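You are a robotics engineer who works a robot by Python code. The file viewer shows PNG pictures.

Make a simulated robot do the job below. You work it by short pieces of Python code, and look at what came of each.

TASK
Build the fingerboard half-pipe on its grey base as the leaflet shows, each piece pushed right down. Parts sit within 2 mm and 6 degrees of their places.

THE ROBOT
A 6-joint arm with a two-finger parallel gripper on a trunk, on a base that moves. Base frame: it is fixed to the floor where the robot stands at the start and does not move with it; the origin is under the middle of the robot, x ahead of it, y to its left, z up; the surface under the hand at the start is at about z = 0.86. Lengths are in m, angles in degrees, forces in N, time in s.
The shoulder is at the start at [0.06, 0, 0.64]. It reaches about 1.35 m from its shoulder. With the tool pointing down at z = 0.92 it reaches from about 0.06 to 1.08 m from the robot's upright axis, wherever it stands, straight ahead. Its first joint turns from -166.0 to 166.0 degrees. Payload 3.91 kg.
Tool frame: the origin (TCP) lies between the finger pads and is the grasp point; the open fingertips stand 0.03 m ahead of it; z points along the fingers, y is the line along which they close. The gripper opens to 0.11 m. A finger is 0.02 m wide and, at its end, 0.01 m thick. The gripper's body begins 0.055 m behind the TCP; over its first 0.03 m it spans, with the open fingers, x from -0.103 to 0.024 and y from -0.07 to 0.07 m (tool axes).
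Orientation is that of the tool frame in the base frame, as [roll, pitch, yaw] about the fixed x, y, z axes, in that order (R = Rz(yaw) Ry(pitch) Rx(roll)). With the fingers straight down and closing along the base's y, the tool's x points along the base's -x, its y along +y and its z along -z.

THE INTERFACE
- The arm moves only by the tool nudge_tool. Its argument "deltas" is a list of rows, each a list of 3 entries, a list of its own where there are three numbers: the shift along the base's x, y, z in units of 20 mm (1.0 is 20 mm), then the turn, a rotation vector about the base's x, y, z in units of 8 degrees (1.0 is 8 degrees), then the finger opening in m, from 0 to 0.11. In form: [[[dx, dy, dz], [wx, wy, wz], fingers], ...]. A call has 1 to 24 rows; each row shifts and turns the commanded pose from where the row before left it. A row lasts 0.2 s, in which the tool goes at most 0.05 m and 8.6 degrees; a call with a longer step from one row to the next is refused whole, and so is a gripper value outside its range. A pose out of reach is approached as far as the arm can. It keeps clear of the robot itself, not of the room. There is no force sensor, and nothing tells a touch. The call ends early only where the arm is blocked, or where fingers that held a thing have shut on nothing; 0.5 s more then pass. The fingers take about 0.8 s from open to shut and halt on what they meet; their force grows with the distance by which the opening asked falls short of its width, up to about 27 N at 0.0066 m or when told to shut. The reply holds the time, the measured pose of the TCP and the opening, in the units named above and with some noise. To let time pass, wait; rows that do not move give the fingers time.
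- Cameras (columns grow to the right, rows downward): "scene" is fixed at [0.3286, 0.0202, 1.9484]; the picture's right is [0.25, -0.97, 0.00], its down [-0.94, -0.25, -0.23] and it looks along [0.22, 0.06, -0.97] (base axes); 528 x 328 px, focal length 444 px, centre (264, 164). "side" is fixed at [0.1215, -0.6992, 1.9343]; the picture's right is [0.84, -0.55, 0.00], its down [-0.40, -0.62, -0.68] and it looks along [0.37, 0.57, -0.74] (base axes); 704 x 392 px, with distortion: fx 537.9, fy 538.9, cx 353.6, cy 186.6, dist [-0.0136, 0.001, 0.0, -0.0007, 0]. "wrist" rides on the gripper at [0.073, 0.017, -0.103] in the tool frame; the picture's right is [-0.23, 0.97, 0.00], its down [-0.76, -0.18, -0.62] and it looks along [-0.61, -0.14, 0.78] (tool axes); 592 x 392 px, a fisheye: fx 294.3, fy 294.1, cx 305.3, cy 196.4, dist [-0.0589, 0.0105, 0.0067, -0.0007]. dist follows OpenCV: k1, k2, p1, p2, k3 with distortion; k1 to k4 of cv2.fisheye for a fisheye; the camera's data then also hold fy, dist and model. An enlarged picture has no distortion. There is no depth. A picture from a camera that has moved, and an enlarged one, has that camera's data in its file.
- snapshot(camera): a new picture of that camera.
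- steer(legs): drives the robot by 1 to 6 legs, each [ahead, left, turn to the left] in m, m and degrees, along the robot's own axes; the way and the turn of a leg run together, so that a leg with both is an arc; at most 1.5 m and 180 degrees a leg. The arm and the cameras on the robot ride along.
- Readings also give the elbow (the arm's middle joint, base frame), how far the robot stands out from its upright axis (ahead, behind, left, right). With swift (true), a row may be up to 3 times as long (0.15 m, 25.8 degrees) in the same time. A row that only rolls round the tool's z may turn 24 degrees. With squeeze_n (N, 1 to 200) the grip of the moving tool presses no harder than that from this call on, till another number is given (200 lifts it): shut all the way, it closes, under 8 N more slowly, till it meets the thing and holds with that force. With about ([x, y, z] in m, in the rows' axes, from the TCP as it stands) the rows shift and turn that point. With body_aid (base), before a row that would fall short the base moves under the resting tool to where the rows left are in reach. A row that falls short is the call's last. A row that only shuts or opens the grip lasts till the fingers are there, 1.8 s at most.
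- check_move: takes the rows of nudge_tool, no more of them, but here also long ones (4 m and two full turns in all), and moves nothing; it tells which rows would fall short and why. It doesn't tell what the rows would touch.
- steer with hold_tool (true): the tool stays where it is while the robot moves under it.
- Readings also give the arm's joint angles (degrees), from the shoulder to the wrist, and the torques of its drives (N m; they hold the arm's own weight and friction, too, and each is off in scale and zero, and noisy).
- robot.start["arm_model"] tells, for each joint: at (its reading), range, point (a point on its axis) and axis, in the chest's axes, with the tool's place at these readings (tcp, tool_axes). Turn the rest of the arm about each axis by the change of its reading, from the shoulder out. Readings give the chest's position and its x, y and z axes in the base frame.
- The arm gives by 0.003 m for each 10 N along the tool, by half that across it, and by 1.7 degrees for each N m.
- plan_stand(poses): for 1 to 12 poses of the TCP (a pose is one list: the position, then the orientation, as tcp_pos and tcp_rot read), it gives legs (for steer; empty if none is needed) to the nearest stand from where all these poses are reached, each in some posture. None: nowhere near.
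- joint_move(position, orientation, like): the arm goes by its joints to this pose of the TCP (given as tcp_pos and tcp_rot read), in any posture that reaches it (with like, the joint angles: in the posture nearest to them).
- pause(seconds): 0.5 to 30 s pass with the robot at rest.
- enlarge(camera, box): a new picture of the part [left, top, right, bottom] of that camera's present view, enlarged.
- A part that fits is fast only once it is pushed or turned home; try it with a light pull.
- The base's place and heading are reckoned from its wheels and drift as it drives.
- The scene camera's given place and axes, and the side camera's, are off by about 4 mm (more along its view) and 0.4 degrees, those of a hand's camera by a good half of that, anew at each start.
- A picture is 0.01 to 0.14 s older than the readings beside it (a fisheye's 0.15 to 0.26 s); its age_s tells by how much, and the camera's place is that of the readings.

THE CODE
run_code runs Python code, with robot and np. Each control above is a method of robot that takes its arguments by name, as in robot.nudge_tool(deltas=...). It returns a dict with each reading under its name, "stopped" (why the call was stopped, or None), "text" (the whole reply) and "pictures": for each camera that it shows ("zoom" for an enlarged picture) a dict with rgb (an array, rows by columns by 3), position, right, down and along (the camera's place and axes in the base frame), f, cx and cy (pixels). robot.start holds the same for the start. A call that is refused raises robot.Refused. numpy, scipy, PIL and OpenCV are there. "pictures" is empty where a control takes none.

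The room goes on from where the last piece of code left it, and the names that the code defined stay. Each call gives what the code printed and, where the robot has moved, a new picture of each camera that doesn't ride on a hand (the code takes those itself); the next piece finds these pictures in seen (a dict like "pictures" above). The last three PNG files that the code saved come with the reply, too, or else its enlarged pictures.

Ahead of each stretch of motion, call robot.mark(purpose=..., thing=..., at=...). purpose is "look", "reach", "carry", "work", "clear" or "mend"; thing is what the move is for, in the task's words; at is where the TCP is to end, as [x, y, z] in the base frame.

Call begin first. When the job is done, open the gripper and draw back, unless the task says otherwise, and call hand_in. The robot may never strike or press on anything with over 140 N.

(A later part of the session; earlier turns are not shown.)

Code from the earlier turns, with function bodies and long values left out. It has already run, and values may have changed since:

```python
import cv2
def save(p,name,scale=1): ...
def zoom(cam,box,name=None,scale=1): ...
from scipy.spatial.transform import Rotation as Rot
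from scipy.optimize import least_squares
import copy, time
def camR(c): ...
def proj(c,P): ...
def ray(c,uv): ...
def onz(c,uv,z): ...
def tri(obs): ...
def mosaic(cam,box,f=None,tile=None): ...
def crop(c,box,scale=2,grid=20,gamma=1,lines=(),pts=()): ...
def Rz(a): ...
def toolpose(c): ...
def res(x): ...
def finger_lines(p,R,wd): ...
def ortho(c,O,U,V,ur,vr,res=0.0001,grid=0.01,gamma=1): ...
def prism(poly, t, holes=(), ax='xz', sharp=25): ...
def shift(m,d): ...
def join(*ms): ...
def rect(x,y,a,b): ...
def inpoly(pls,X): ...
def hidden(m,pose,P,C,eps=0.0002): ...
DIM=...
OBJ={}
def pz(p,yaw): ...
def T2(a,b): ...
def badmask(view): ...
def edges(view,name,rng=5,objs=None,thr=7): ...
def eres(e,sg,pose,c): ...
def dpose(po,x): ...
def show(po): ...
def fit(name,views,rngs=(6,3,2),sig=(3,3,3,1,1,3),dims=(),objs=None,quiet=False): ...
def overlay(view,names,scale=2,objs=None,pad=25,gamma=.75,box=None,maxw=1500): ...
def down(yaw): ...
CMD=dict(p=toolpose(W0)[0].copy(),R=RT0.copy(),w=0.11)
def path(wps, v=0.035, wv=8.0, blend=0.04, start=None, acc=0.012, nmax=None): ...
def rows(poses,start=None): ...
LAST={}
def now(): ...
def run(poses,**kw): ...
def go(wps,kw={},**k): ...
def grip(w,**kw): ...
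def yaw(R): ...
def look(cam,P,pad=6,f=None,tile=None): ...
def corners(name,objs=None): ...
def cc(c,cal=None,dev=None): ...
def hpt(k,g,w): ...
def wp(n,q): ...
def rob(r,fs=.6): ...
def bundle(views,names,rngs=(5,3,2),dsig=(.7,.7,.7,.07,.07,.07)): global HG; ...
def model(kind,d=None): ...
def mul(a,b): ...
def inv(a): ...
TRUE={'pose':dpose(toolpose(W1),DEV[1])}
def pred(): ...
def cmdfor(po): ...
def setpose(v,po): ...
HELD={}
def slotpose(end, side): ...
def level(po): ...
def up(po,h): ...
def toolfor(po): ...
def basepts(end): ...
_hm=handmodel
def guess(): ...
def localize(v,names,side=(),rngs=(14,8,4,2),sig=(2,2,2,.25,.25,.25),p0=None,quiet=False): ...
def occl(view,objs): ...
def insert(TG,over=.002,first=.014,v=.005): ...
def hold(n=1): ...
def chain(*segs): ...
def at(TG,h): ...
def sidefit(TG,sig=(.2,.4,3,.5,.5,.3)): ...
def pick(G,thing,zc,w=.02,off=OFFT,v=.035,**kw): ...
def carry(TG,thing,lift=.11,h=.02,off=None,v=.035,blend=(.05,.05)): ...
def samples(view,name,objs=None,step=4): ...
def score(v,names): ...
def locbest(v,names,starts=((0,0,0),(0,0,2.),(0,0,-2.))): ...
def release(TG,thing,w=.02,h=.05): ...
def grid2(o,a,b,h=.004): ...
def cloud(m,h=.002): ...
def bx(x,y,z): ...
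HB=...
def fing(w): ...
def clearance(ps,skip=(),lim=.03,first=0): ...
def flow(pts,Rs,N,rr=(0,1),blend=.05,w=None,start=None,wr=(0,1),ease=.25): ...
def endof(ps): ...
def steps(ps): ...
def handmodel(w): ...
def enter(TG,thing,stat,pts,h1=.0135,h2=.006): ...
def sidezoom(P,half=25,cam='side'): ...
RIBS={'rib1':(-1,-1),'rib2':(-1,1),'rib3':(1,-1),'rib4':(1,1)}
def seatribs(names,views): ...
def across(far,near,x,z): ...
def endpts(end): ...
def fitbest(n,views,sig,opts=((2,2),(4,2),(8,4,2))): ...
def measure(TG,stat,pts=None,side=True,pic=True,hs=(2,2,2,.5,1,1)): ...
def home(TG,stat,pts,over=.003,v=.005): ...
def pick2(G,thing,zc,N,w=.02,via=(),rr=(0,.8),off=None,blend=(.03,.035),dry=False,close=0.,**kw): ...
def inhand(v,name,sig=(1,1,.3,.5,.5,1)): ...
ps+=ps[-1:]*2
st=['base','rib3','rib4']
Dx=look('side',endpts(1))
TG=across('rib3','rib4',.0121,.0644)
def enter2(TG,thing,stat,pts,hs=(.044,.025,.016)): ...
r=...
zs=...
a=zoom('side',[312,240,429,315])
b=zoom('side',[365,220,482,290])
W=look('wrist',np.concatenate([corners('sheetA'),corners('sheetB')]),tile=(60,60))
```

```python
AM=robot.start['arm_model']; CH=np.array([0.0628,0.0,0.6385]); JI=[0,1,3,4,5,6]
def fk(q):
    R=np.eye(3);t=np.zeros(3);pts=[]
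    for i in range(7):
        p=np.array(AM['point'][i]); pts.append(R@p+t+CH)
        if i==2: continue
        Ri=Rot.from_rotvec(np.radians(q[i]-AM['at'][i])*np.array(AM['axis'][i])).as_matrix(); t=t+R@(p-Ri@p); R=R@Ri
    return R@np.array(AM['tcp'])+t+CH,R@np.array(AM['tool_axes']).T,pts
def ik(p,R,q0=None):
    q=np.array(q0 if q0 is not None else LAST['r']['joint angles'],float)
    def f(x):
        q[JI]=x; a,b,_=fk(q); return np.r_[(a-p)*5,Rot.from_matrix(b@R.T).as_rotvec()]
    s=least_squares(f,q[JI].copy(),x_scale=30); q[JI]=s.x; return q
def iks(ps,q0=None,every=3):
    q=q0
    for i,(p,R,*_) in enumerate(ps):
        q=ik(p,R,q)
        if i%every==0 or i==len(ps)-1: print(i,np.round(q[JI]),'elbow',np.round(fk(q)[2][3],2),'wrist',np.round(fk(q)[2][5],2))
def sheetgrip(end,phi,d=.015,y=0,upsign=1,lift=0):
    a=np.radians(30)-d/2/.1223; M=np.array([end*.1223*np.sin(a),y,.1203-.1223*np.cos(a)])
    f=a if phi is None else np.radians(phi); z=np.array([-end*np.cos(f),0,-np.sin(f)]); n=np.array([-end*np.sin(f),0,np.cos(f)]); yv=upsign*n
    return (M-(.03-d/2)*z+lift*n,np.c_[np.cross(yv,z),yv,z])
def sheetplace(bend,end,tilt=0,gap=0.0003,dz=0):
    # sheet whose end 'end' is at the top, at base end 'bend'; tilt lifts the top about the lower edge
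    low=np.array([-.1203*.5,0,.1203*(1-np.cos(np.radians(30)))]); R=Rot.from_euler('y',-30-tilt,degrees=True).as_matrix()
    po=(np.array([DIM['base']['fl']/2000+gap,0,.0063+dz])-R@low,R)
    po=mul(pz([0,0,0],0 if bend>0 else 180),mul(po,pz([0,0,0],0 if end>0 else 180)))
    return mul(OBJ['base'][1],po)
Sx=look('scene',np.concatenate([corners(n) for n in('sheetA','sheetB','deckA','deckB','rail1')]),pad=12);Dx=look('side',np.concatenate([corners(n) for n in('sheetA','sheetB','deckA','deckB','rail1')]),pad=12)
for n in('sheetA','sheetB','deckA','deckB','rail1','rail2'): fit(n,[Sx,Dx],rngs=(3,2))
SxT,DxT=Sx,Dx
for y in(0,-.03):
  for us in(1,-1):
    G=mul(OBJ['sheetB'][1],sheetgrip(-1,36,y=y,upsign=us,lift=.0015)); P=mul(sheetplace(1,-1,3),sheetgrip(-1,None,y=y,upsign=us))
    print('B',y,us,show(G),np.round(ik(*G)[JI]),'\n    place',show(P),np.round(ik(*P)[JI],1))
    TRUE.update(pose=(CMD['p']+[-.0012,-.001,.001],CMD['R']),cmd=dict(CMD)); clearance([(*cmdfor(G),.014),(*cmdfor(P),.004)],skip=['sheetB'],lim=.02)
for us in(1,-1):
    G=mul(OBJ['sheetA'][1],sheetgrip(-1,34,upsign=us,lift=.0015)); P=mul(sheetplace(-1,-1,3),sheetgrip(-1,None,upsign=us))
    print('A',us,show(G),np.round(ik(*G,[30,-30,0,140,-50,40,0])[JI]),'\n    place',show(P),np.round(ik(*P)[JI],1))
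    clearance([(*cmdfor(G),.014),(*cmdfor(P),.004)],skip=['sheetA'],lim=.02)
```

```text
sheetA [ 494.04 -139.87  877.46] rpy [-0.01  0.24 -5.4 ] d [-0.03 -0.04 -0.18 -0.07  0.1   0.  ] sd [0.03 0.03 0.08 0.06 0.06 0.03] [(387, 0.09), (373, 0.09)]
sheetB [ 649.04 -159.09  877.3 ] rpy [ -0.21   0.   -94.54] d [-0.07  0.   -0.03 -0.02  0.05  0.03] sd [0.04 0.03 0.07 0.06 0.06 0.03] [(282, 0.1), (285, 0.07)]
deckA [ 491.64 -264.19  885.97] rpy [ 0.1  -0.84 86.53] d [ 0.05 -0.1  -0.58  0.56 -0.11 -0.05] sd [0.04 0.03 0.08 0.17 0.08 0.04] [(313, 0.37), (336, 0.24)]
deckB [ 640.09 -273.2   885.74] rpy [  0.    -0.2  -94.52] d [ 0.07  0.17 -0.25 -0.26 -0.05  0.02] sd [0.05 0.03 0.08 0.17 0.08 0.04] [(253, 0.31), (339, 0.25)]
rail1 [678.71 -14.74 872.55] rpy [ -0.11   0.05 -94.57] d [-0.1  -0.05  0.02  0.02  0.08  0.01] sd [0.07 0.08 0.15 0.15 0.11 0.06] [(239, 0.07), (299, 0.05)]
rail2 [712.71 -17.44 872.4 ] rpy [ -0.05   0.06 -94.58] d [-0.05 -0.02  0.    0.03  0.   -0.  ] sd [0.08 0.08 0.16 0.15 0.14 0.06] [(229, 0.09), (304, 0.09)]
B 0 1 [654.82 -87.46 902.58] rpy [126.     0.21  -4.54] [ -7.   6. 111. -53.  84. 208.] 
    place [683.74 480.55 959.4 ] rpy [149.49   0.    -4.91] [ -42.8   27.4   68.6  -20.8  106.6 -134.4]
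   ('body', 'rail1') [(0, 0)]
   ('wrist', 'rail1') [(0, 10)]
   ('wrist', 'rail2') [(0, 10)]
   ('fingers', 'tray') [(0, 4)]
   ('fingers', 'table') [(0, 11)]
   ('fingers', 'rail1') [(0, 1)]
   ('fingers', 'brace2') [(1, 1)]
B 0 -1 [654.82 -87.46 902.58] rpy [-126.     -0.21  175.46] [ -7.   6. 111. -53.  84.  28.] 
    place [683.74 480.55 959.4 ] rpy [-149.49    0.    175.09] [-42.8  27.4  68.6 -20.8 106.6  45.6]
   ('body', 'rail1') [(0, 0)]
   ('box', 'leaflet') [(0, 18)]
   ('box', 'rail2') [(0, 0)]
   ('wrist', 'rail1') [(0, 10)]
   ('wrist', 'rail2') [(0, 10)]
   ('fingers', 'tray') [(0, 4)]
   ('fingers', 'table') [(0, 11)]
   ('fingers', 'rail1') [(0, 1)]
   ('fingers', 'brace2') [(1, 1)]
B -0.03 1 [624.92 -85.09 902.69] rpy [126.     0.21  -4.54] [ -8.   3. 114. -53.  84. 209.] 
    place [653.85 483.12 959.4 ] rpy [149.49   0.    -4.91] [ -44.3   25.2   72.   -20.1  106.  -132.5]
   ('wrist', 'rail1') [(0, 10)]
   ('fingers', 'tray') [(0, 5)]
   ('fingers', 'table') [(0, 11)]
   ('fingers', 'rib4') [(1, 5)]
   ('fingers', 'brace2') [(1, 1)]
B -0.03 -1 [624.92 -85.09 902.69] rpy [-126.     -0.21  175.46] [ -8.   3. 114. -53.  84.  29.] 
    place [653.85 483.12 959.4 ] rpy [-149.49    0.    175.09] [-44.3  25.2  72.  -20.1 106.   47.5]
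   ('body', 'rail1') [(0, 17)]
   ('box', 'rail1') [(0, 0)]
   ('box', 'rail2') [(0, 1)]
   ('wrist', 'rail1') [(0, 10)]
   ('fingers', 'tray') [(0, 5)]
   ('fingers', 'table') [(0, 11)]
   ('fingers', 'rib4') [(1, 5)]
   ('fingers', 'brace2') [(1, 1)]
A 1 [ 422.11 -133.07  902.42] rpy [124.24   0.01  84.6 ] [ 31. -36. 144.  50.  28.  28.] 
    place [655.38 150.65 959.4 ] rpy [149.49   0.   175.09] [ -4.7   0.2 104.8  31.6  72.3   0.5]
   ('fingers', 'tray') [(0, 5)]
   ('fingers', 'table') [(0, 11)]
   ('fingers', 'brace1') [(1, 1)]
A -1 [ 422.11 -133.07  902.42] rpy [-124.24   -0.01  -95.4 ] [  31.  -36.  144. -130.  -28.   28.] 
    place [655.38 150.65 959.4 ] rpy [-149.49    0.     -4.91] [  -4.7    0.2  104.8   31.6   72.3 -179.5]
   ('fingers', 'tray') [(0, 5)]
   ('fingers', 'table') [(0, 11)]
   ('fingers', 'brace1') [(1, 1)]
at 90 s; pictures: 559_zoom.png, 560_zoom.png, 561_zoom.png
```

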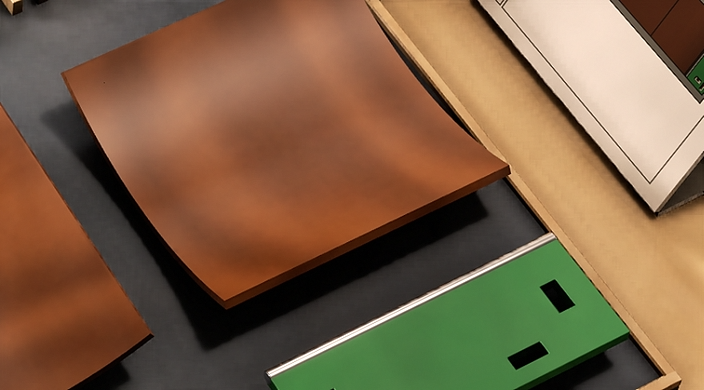

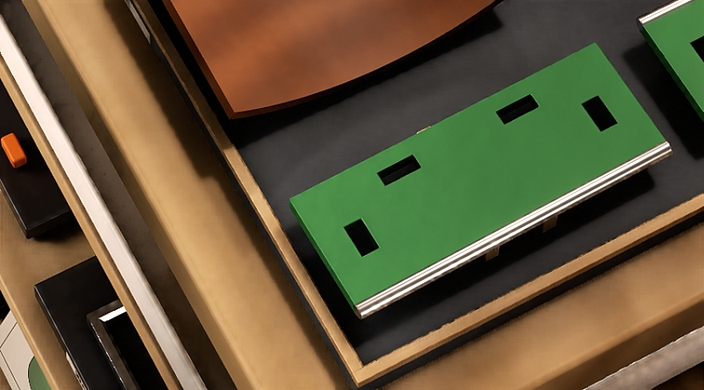

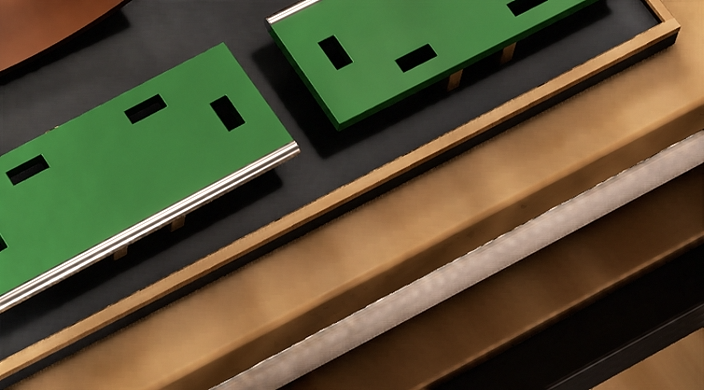

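```python
def back(G,d): return (G[0]-d*G[1][:,2],G[1])
GA=mul(OBJ['sheetA'][1],sheetgrip(-1,33,upsign=1,lift=.0015))
OFFA=np.array([-.002,-.004,.002]); pre=back(GA,.032)[0]-OFFA; p=CMD['p']
ps=flow([p+[0,0,.05],np.array([.50,.05,1.04]),back(GA,.05)[0]+[0,0,.05],pre],[GA[1]],22,rr=(.05,.9),blend=[.04,.2,.04],w=.014,ease=.22); ps+=ps[-1:]*2
print(steps(ps)); clearance(ps,lim=.025); iks(ps,every=2)
print(robot.check_move(deltas=rows(ps[:-2]+[(GA[0]-OFFA,GA[1],.014)]))['text'])
```

```text
max step 43 mm 5.5 deg
   ('fingers', 'brace2') [(0, 23)]
   ('fingers', 'sheetA') [(20, 23), (21, 16), (22, 16), (23, 16)]
0 [-38.  20.  74.  -0.  86.  43.] elbow [0.25 0.15 1.18] wrist [0.68 0.49 1.2 ]
2 [-37.  16.  76.  -0.  82.  50.] elbow [0.22 0.12 1.2 ] wrist [0.66 0.45 1.23]
4 [-34.   7.  87.  -1.  73.  56.] elbow [0.15 0.06 1.22] wrist [0.61 0.37 1.23]
6 [-30.  -2.  98.  -1.  65.  62.] elbow [0.08 0.01 1.23] wrist [0.55 0.29 1.23]
8 [-25. -11. 107.  -2.  58.  66.] elbow [-0.   -0.03  1.23] wrist [0.5  0.2  1.22]
10 [-19. -19. 114.  -1.  52.  69.] elbow [-0.08 -0.05  1.22] wrist [0.44 0.13 1.21]
12 [-10. -26. 121.   2.  47.  68.] elbow [-0.16 -0.04  1.19] wrist [0.38 0.06 1.19]
14 [  2. -33. 127.  10.  42.  63.] elbow [-0.22  0.01  1.16] wrist [ 0.33 -0.01  1.17]
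16 [ 18. -38. 133.  24.  40.  50.] elbow [-0.25  0.1   1.13] wrist [ 0.27 -0.07  1.13]
18 [ 35. -41. 139.  42.  40.  34.] elbow [-0.23  0.2   1.12] wrist [ 0.22 -0.11  1.09]
20 [ 34. -40. 144.  48.  32.  31.] elbow [-0.23  0.19  1.12] wrist [ 0.22 -0.11  1.04]
22 [ 33. -39. 144.  49.  31.  30.] elbow [-0.23  0.19  1.13] wrist [ 0.23 -0.11  1.03]
23 [ 33. -39. 144.  49.  31.  30.] elbow [-0.23  0.19  1.13] wrist [ 0.23 -0.11  1.03]
every row is in reach
at 90 s; pictures: scene, side
```

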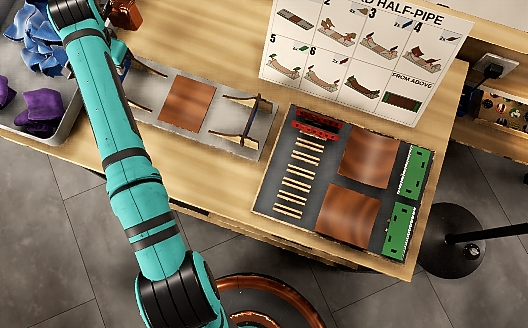

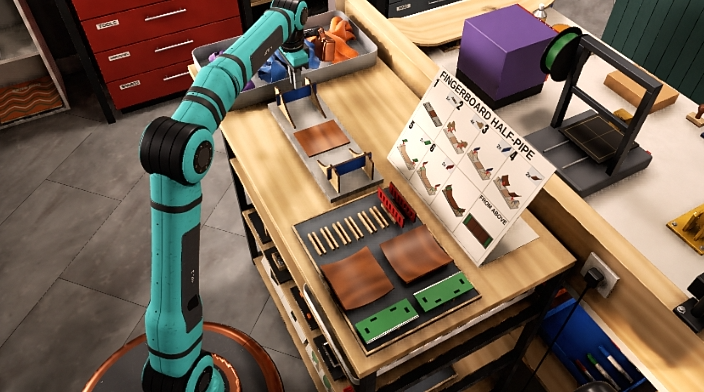

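```python
robot.mark(purpose='reach',thing='first curved sheet',at=GA[0].tolist())
run(ps)
W=look('wrist',np.concatenate([corners(n) for n in('sheetA','deckA','sheetB')]))
st=['sheetA','sheetB','deckA']; locbest(W,st); localize(W,st,p0=TRUE['pose'],rngs=(2,))
print('rel to grasp',show(mul(inv(GA),TRUE['pose'])))
save(overlay(W,st,maxw=1400,pad=150,gamma=.6),'a.png')
FL=finger_lines(*TRUE['pose'],LAST['r']['width'])
z=sidezoom(GA[0]+[-.04,0,.02],58); save(crop(cc(z),[0,0,704,390],2,0,.7,lines=FL),'b.png')
```

```text
t 96.3 n 24 cmd [ 397.2 -126.5  917.7] cam-cmd [-1.92 -0.41  1.75] [-0.04 -0.   -0.01] read-cmd [-0.6 -1.2  2. ] w 0.0143 
   q [34.0, -39.5, 0.0, 144.2, 49.3, 31.9, 28.6] tq [-1.52, 9.41, 1.25, -21.03, 0.32, -0.95, -0.32]
tool [ 394.27 -127.7   919.54] rpy [123.35   0.05  84.56] true-cmd [-2.95 -1.17  1.89] [-0.02  0.11 -0.05] sd [0.2  0.08 0.19 0.05 0.03 0.02] [(343, 0.25), (367, 0.17), (97, 0.44)]
rel to grasp [  2.72  -0.75 -32.95] rpy [ 0.11 -0.06 -0.  ]
at 96 s; pictures: scene, side, a.png, b.png
```

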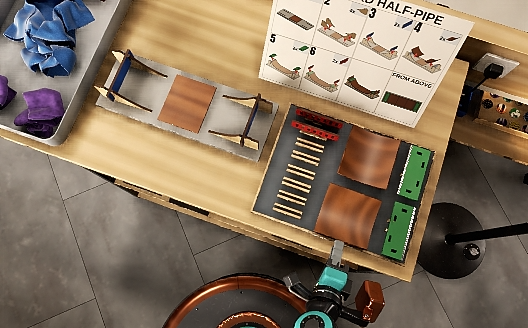

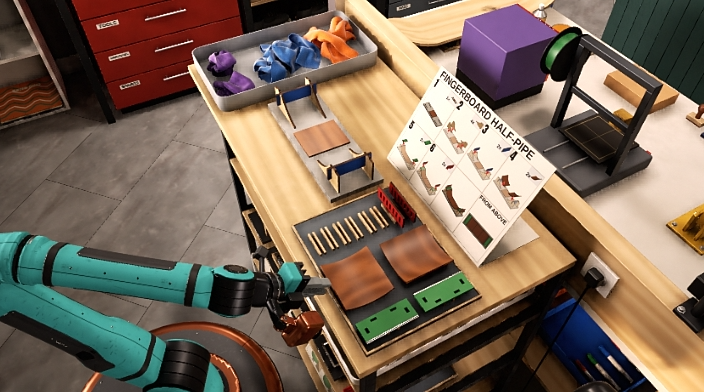

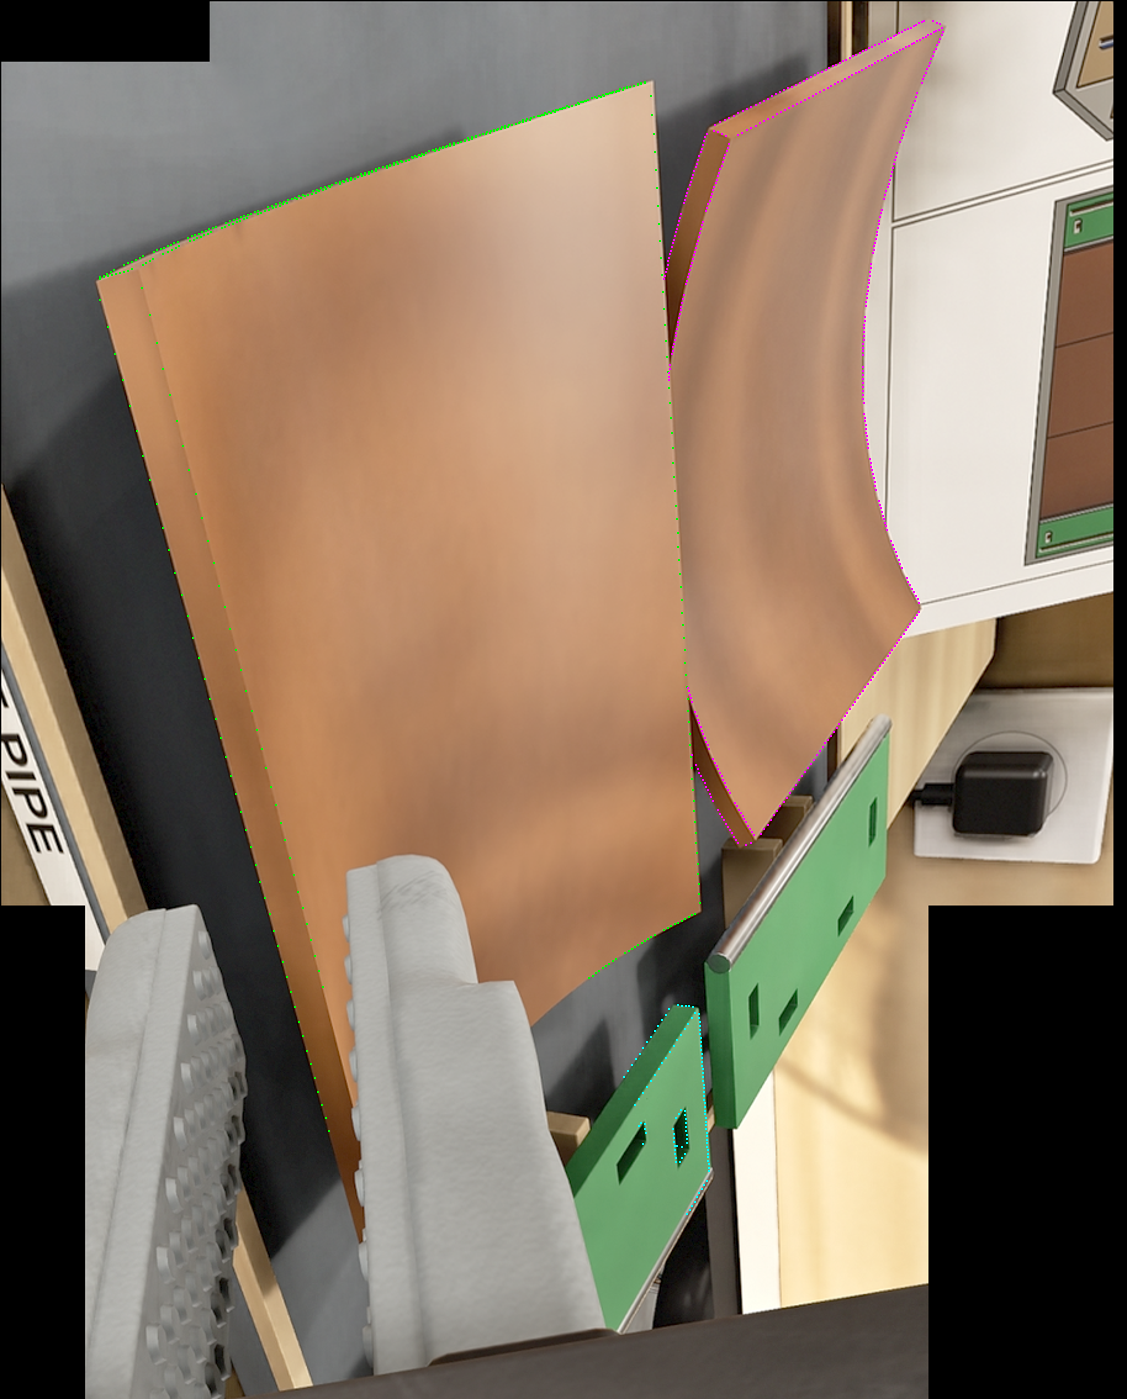

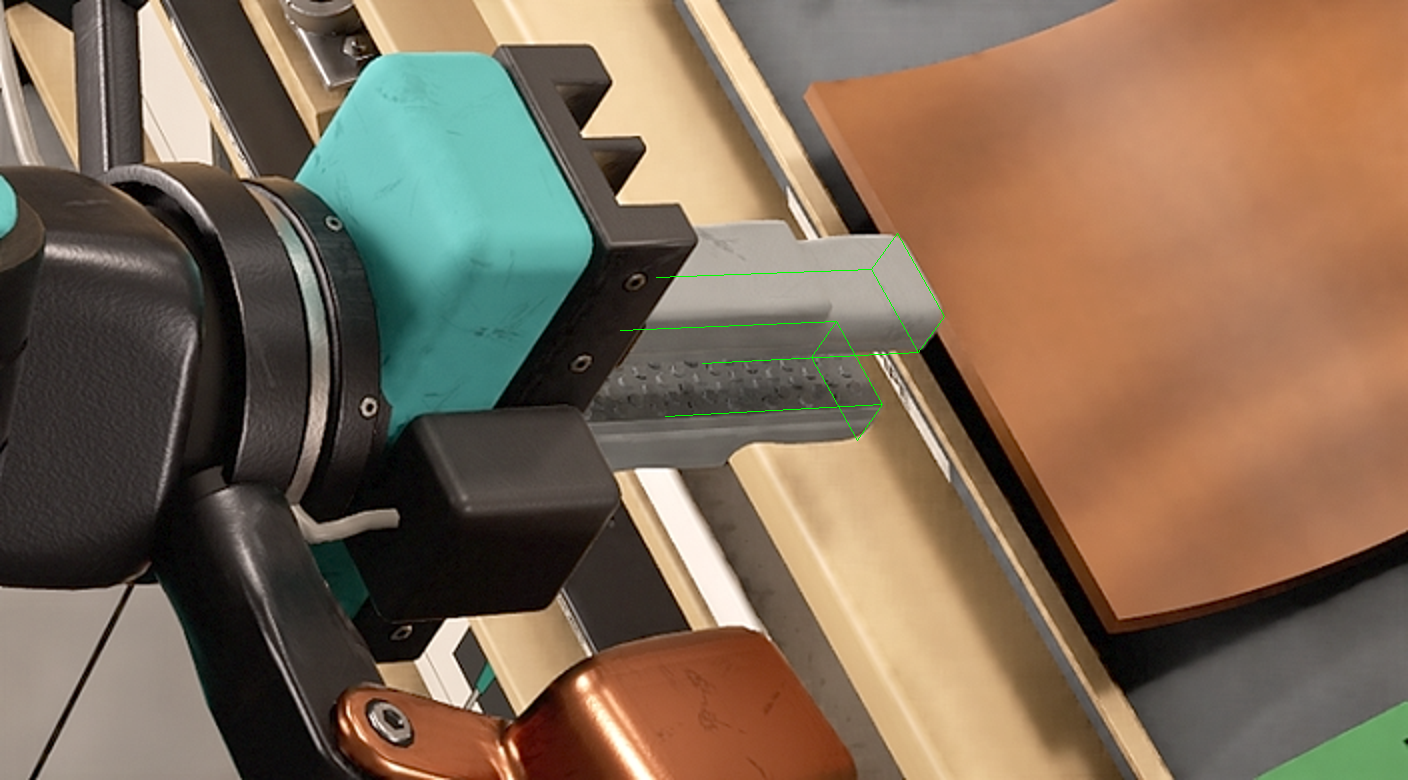

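```python
Sx=look('scene',corners('base'),pad=12);Dx=look('side',corners('base'),pad=20)
o2=copy.deepcopy(OBJ); fit('base',[Sx,Dx],objs=o2)
seatribs(RIBS,[Sx,Dx])
for n in('brace1','brace2'): fit(n,[Sx,Dx],quiet=True); print(n,show(mul(inv(OBJ['base'][1]),OBJ[n][1])))
def boxlines(x,y,z,po): return [s@po[1].T+po[0] for s in bx(x,y,z)['segs']]
po=TRUE['pose']; c0=mul(po,pz([-.08,-.01,-.11],0))[0]
Zd=sidezoom(c0,58);Zs=sidezoom(c0,48,'scene')
L=boxlines((-125,-50),(-30,30),(-55,-185),po)+boxlines((-28,25),(-57,57),(-55,-110),po)
save(crop(cc(Zd),[0,0,704,390],2,50,.7,lines=L),'a.png');save(crop(cc(Zs),[0,0,528,328],2.5,50,.7,lines=L),'b.png')
```

```text
base [669.55 315.64 875.48] rpy [ 0.17 -0.03 85.08] d [-0.01  0.05 -0.2   0.04  0.17 -0.  ] sd [0.04 0.04 0.08 0.02 0.05 0.02] [(459, 0.14), (378, 0.21)]
rib1 [ 0.53  0.05 -0.12] rpy [-0.16 -0.02 -0.16] notch [-172.95  -50.27   64.28]
rib2 [ 0.54  0.12 -0.11] rpy [-0.12  0.   -0.35] notch [-172.98   49.89   64.29]
rib3 [-0.37  0.24 -0.1 ] rpy [ 0.18 -0.02  0.02] notch [172.04 -50.03  64.3 ]
rib4 [-0.28 -0.22 -0.1 ] rpy [ 0.27 -0.01  0.04] notch [172.14  49.56  64.3 ]
brace1 [-173.12   -0.62   63.61] rpy [-0.19 -0.15 90.18]
brace2 [171.72  -0.27  63.71] rpy [-0.1  -0.1  90.01]
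Traceback (most recent call last):
  File "code55", line 8, in <module>
    Zd=sidezoom(c0,58);Zs=sidezoom(c0,48,'scene')
                          ~~~~~~~~^^^^^^^^^^^^^^^
  File "code40", line 3, in sidezoom
    uv=proj(SD if cam=='side' else SC,P)[0]; z=zoom(cam,[uv[0]-half,uv[1]-half*.56,uv[0]+half,uv[1]+half*.56]); z['cam']=cam; return z
                                               ~~~~^^^^^^^^^^^^^^^^^^^^^^^^^^^^^^^^^^^^^^^^^^^^^^^^^^^^^^^^^^^
  File "code2", line 3, in zoom
    z=robot.enlarge(camera=cam,box=box)['pictures']['zoom']
      ~~~~~~~~~~~~~^^^^^^^^^^^^^^^^^^^^
Refused: 340.21012915497124 is not a number from 0 to 328
at 96 s; pictures: 588_zoom.png, 589_zoom.png, 590_zoom.png
```

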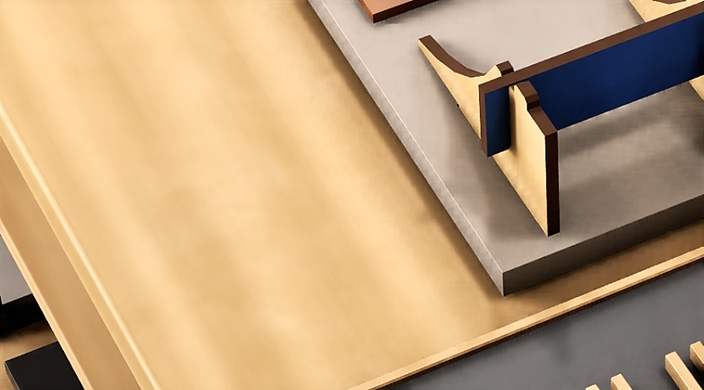

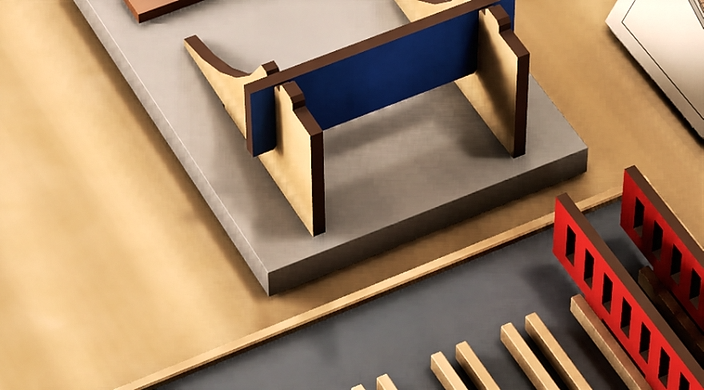

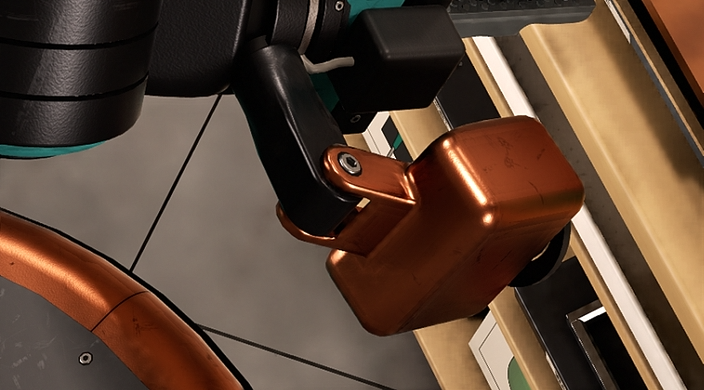

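```python
Zs=dict(zoom('scene',[290,248,418,328]),cam='scene')
L=boxlines((-125,-50),(-30,30),(-55,-185),po)+boxlines((-28,25),(-57,57),(-55,-110),po)
save(crop(cc(Zd),[0,0,704,390],2,50,.7,lines=L),'a.png');save(crop(cc(Zs),[0,0,528,328],2.5,50,.7,lines=L),'b.png')
```

```text
at 96 s; pictures: a.png, b.png
```

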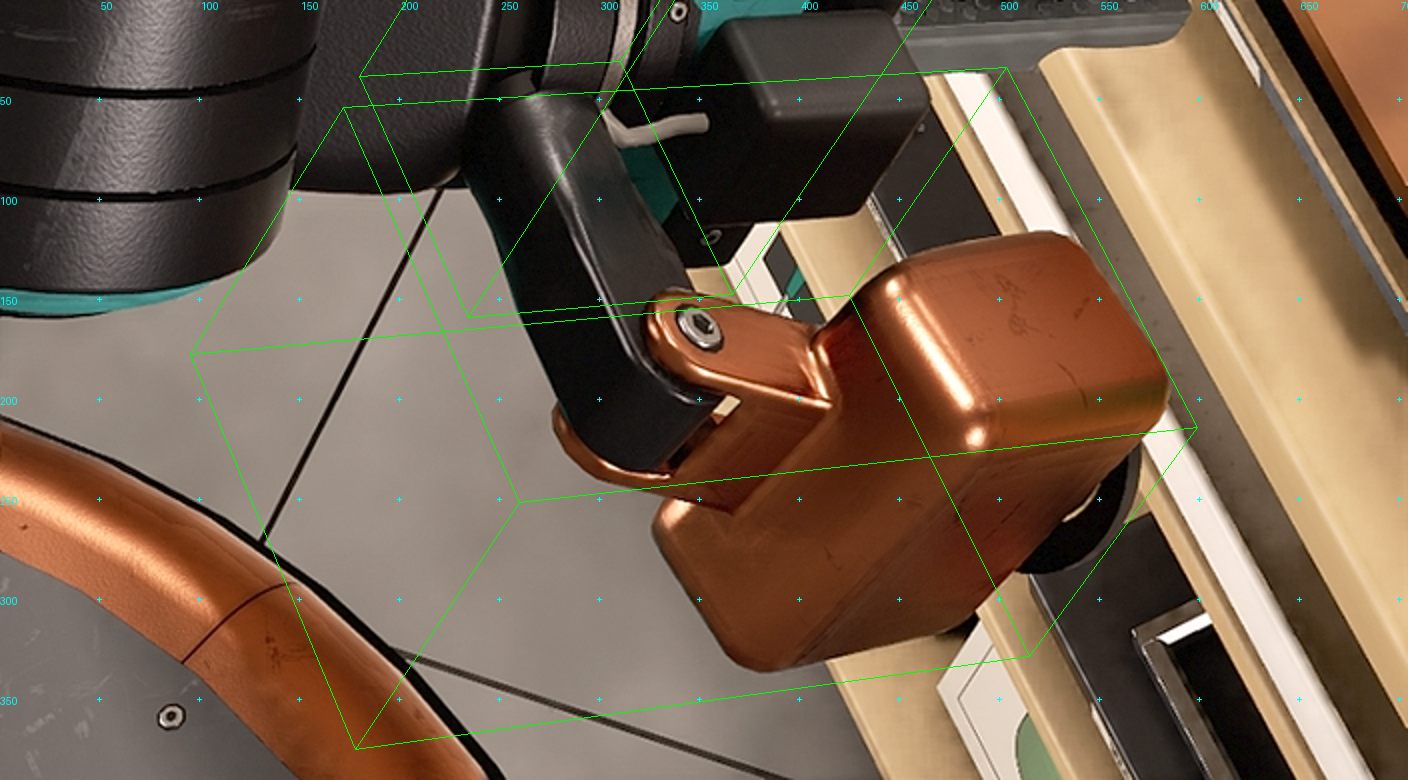

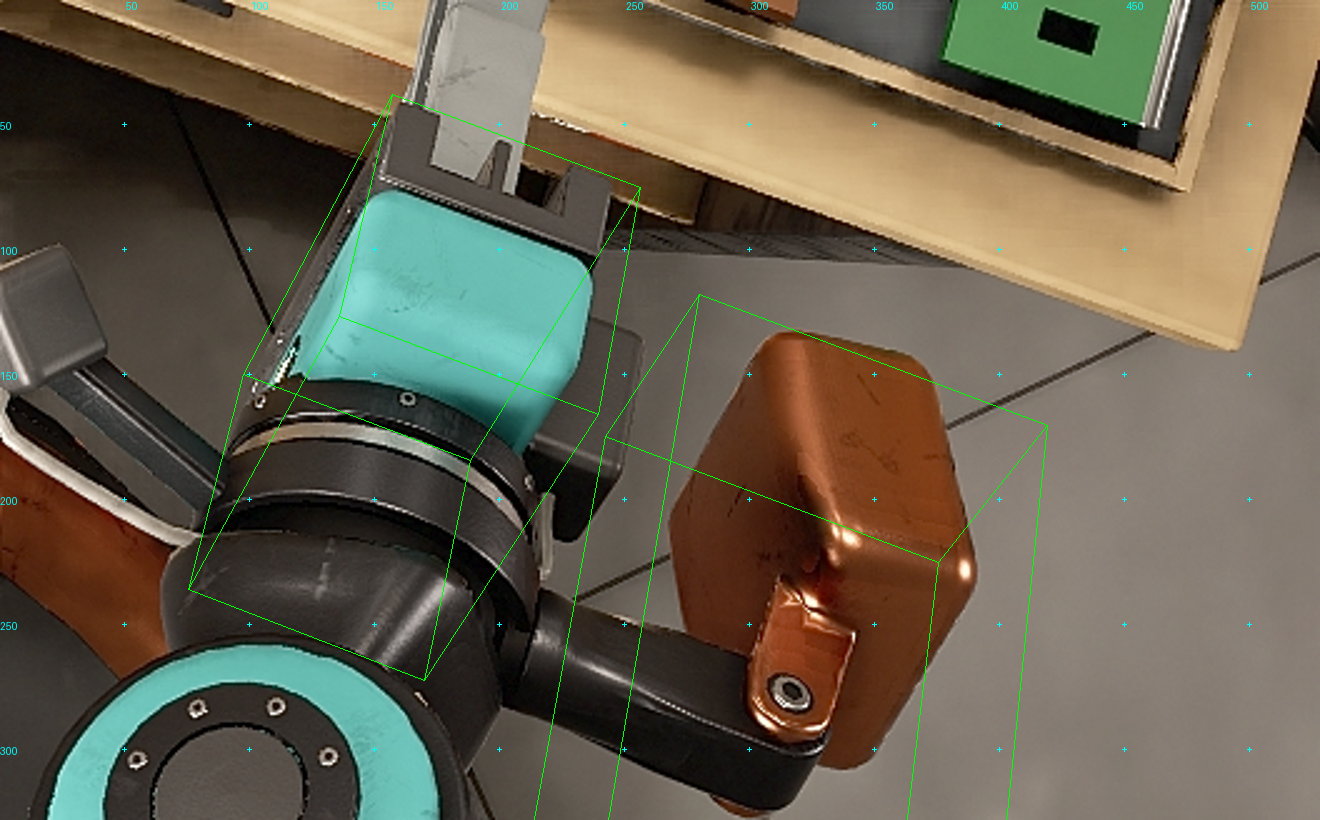

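```python
HB['box']=np.concatenate([cloud(bx((-122,-62),(-48,48),(-48,-115)),.005),cloud(bx((-110,-25),(-22,22),(-55,-160)),.005)])
HB['body']=cloud(bx((-26,25),(-55,55),(-55,-105)),.004); HB['wrist']=np.concatenate([cloud(bx((-38,38),(-38,38),(-105,-150)),.006),cloud(bx((-55,55),(-55,55),(-150,-260)),.008)])
def handmodel(w): return join(_hm(w),shift(prism(rect(78,18,50,45),50,(),'xy'),[0,0,-115]),bx((-122,-62),(-48,48),(-48,-115)))
robot.mark(purpose='reach',thing='first curved sheet',at=GA[0].tolist())
ps=chain(([(*cmdfor(back(GA,.02)),.014),(*cmdfor(GA),.014)],dict(v=.008,acc=.006,blend=.004)),1,0.)
run(ps)
W=look('wrist',np.concatenate([corners(n) for n in('sheetA','deckA','sheetB','deckB')]))
st=['sheetB','deckA','deckB']; locbest(W,st); localize(W,st,p0=TRUE['pose'],rngs=(2,))
print('rel to grasp',show(mul(inv(GA),TRUE['pose'])))
Sx=look('scene',corners('sheetA'),pad=8);Dx=look('side',corners('sheetA'),pad=8); Sx['hand']=Dx['hand']=W['hand']
fit('sheetA',[W,Sx,Dx],rngs=(10,6,3,2),sig=(3,3,3,2,5,2)); HELD.update(n='sheetA',rel=mul(inv(TRUE['pose']),OBJ['sheetA'][1])); print(show(HELD['rel']),'ideal',show(inv(sheetgrip(-1,None))))
save(overlay(W,['sheetA']+st,maxw=1100,pad=150,gamma=.6),'a.png');save(overlay(Dx,['sheetA'],pad=80),'b.png')
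```

```text
t 98.3 n 7 cmd [ 424.8 -131.9  900.2] cam-cmd [-0.3  -2.31  2.63] [-0.31 -0.71 -0.27] read-cmd [ 0.4 -1.5  4.4] w 0.0043 
   q [31.1, -35.6, 0.0, 144.5, 54.3, 26.6, 24.2] tq [-1.35, 8.78, 0.9, -16.2, -1.22, 0.01, -0.33]
tool [ 423.8  -133.3   902.93] rpy [122.99   0.05  84.5 ] true-cmd [-1.02 -1.42  2.71] [-0.08 -0.13 -0.16] sd [0.25 0.24 0.16 0.03 0.04 0.06] [(395, 0.15), (90, 0.37), (319, 0.19)]
rel to grasp [-0.06  1.75  1.17] rpy [-0.25 -0.11  0.03]
sheetA [ 494.8  -139.88  877.94] rpy [-0.02  2.6  -5.45] d [ 0.75 -0.01  0.49  0.21  2.35 -0.06] sd [0.03 0.01 0.03 0.04 0.03 0.02] [(361, 0.42), (336, 0.21), (318, 0.35)]
[ 0.28 17.86 73.41] rpy [-179.89  -59.62   89.9 ] ideal [ 0.   14.63 76.15] rpy [180.   -63.51  90.  ]
at 98 s; pictures: scene, side, a.png, b.png
```

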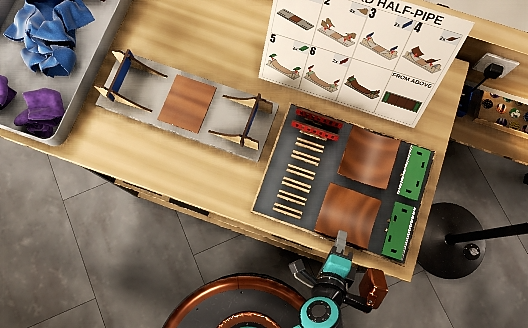

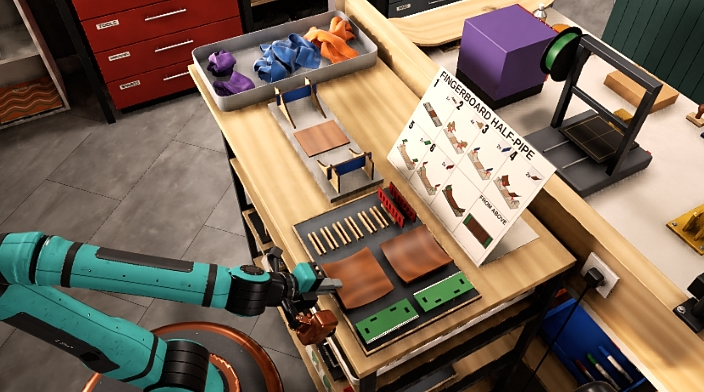

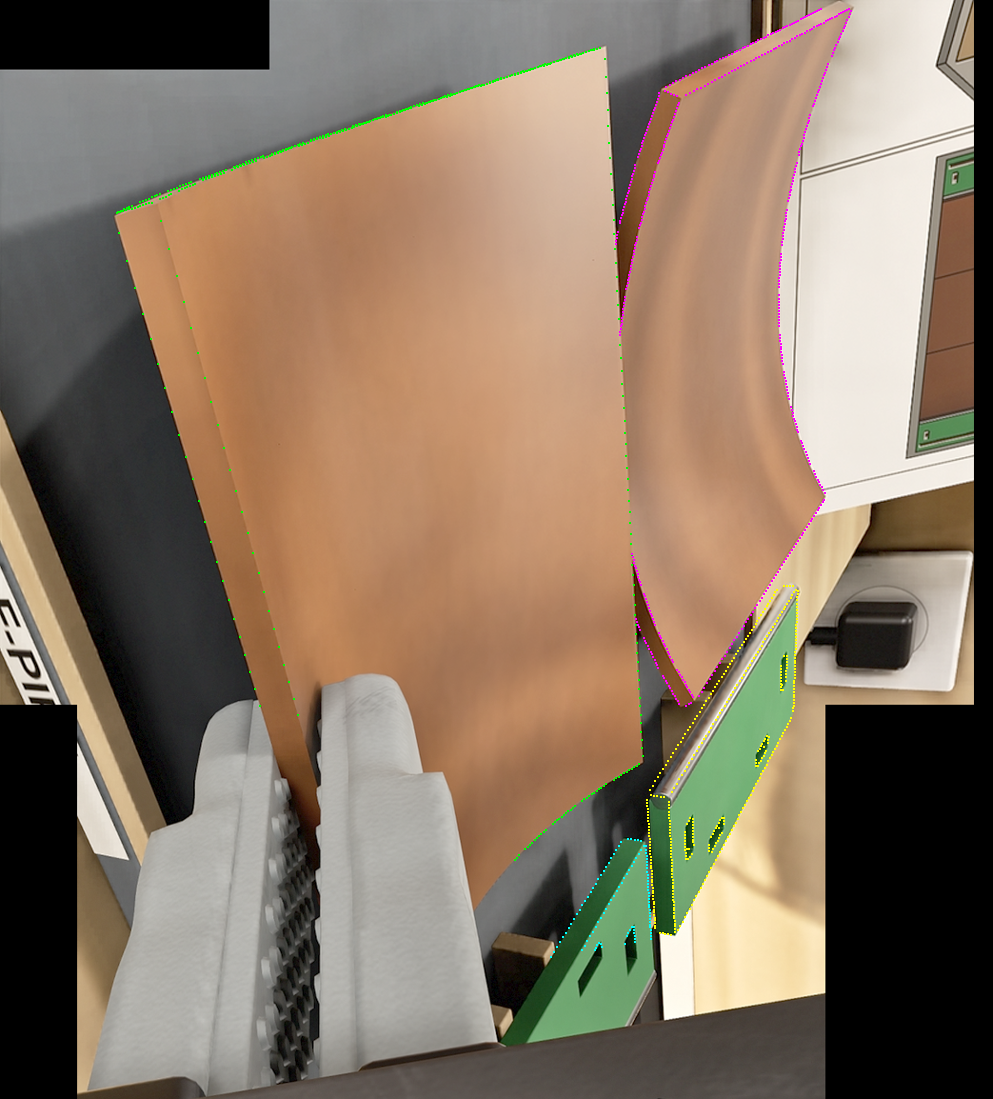

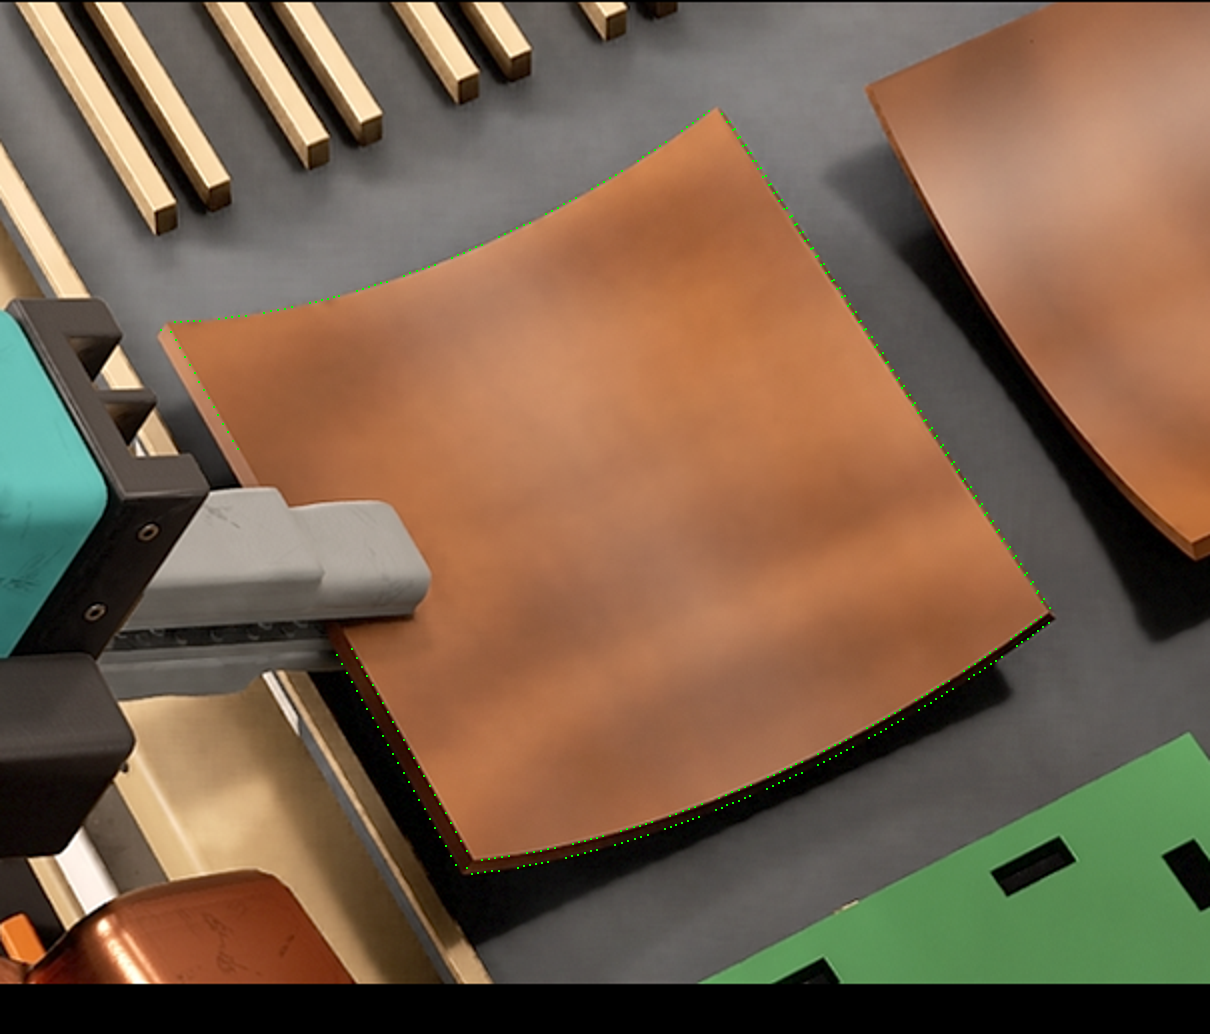

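```python
HELD['rel']=inv(sheetgrip(-1,None,d=.0152))
TG=sheetplace(-1,-1,0); HV=up(sheetplace(-1,-1,3.5,gap=.002),.022)
cp,cR=cmdfor(toolfor(HV)); cp=cp+[0,0,.001]; p=CMD['p']
ps=flow([p+[0,0,.07],np.array([.56,.03,1.075]),np.r_[cp[:2],1.075],cp],[cR],22,rr=(.12,.85),blend=[.04,.08,.05]); ps+=ps[-1:]*2
print(steps(ps)); clearance(ps,lim=.04); iks(ps,every=3); print(robot.check_move(deltas=rows(ps))['text'])
```

```text
max step 30 mm 5.8 deg
   ('fingers', 'tray') [(0, 16), (1, 27)]
   ('fingers', 'table') [(0, 22), (1, 34)]
   ('held', 'tray') [(0, 8), (1, 20), (2, 36)]
   ('held', 'table') [(0, 15), (1, 26)]
   ('held', 'deckA') [(0, 31), (1, 32)]
   ('held', 'sheetB') [(0, 25), (1, 25), (2, 32)]
   ('fingers', 'brace1') [(19, 30), (20, 19), (21, 14), (22, 14), (23, 14)]
   ('held', 'base') [(19, 37), (20, 25), (21, 19), (22, 19), (23, 19)]
   ('held', 'rib1') [(19, 29), (20, 21), (21, 17), (22, 17), (23, 17)]
   ('held', 'rib2') [(19, 29), (20, 21), (21, 17), (22, 17), (23, 17)]
   ('held', 'brace1') [(19, 34), (20, 27), (21, 23), (22, 23), (23, 23)]
   ('fingers', 'rib1') [(21, 38), (22, 38), (23, 38)]
   ('fingers', 'rib2') [(21, 38), (22, 38), (23, 38)]
0 [ 31. -36. 144.  52.  27.  27.] elbow [-0.21  0.16  1.15] wrist [ 0.25 -0.12  1.02]
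3 [ 33. -35. 138.  48.  38.  26.] elbow [-0.2   0.16  1.15] wrist [ 0.26 -0.13  1.07]
6 [ 24. -31. 129.  42.  47.  25.] elbow [-0.18  0.11  1.17] wrist [ 0.32 -0.12  1.14]
9 [ 14. -24. 120.  37.  55.  24.] elbow [-0.13  0.05  1.2 ] wrist [ 0.4  -0.09  1.19]
12 [  6. -16. 110.  34.  64.  20.] elbow [-0.06  0.01  1.22] wrist [ 0.49 -0.04  1.23]
15 [ -2.  -7. 101.  32.  73.  15.] elbow [ 0.04 -0.    1.23] wrist [0.58 0.02 1.24]
18 [-5. -0. 99. 30. 78.  4.] elbow [0.1  0.   1.23] wrist [0.65 0.05 1.19]
21 [ -5.   0. 103.  31.  74.   2.] elbow [0.11 0.   1.23] wrist [0.65 0.05 1.16]
23 [ -5.   0. 103.  31.  74.   2.] elbow [0.11 0.   1.23] wrist [0.65 0.05 1.16]
every row is in reach
at 98 s; pictures: scene, side
```

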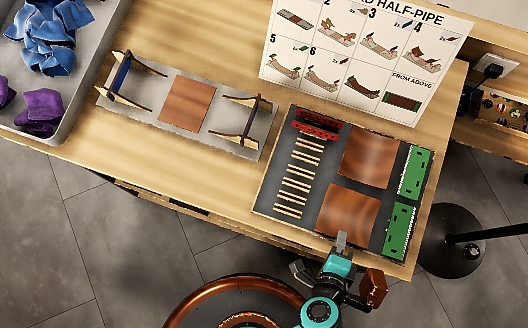

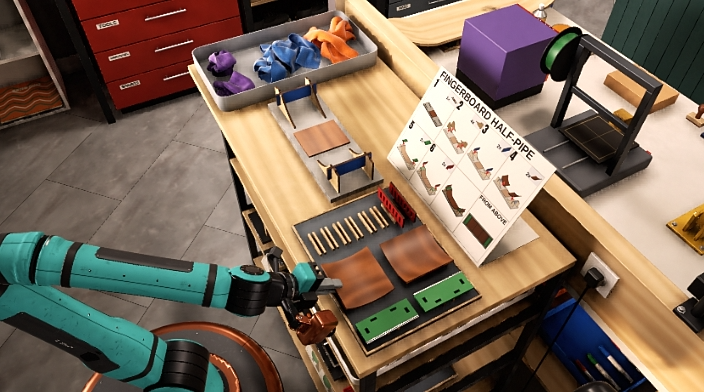

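```python
robot.mark(purpose='carry',thing='first curved sheet',at=toolfor(TG)[0].tolist())
run(ps)
st=['base','rib2','brace1']; OBJ['sheetA'][1]=mul(guess(),HELD['rel'])
W=look('wrist',np.concatenate([basepts(-1),endpts(-1),corners('sheetA')])); locbest(W,st); localize(W,st,p0=TRUE['pose'],rngs=(2,))
Sx=look('scene',corners('sheetA'),pad=10);Dx=look('side',corners('sheetA'),pad=10); Sx['hand']=Dx['hand']=W['hand']
save(overlay(W,['sheetA']+st,maxw=1300,pad=100,gamma=.6),'a.png');save(overlay(Dx,['sheetA'],pad=80),'b.png')
zoom('side',[312,240,429,315],'c.png')
```

```text
t 103.6 n 24 cmd [656.3 151.1 980.5] cam-cmd [-0.59 -2.21  2.78] [-0.09 -0.22 -0.04] read-cmd [-0.8 -2.9  3.4] w 0.003 
   q [-4.5, -0.6, 0.0, 102.7, 30.7, 74.7, 1.8] tq [-1.01, -17.41, 1.28, -20.86, 0.81, -0.4, -0.22]
tool [655.   148.51 981.84] rpy [149.96  -0.02 175.16] true-cmd [-1.33 -2.62  1.37] [-0.1  -0.11 -0.08] sd [0.05 0.06 0.14 0.05 0.04 0.03] [(135, 0.14), (349, 0.09), (171, 0.11)]
at 104 s; pictures: scene, side, a.png, b.png, c.png
```

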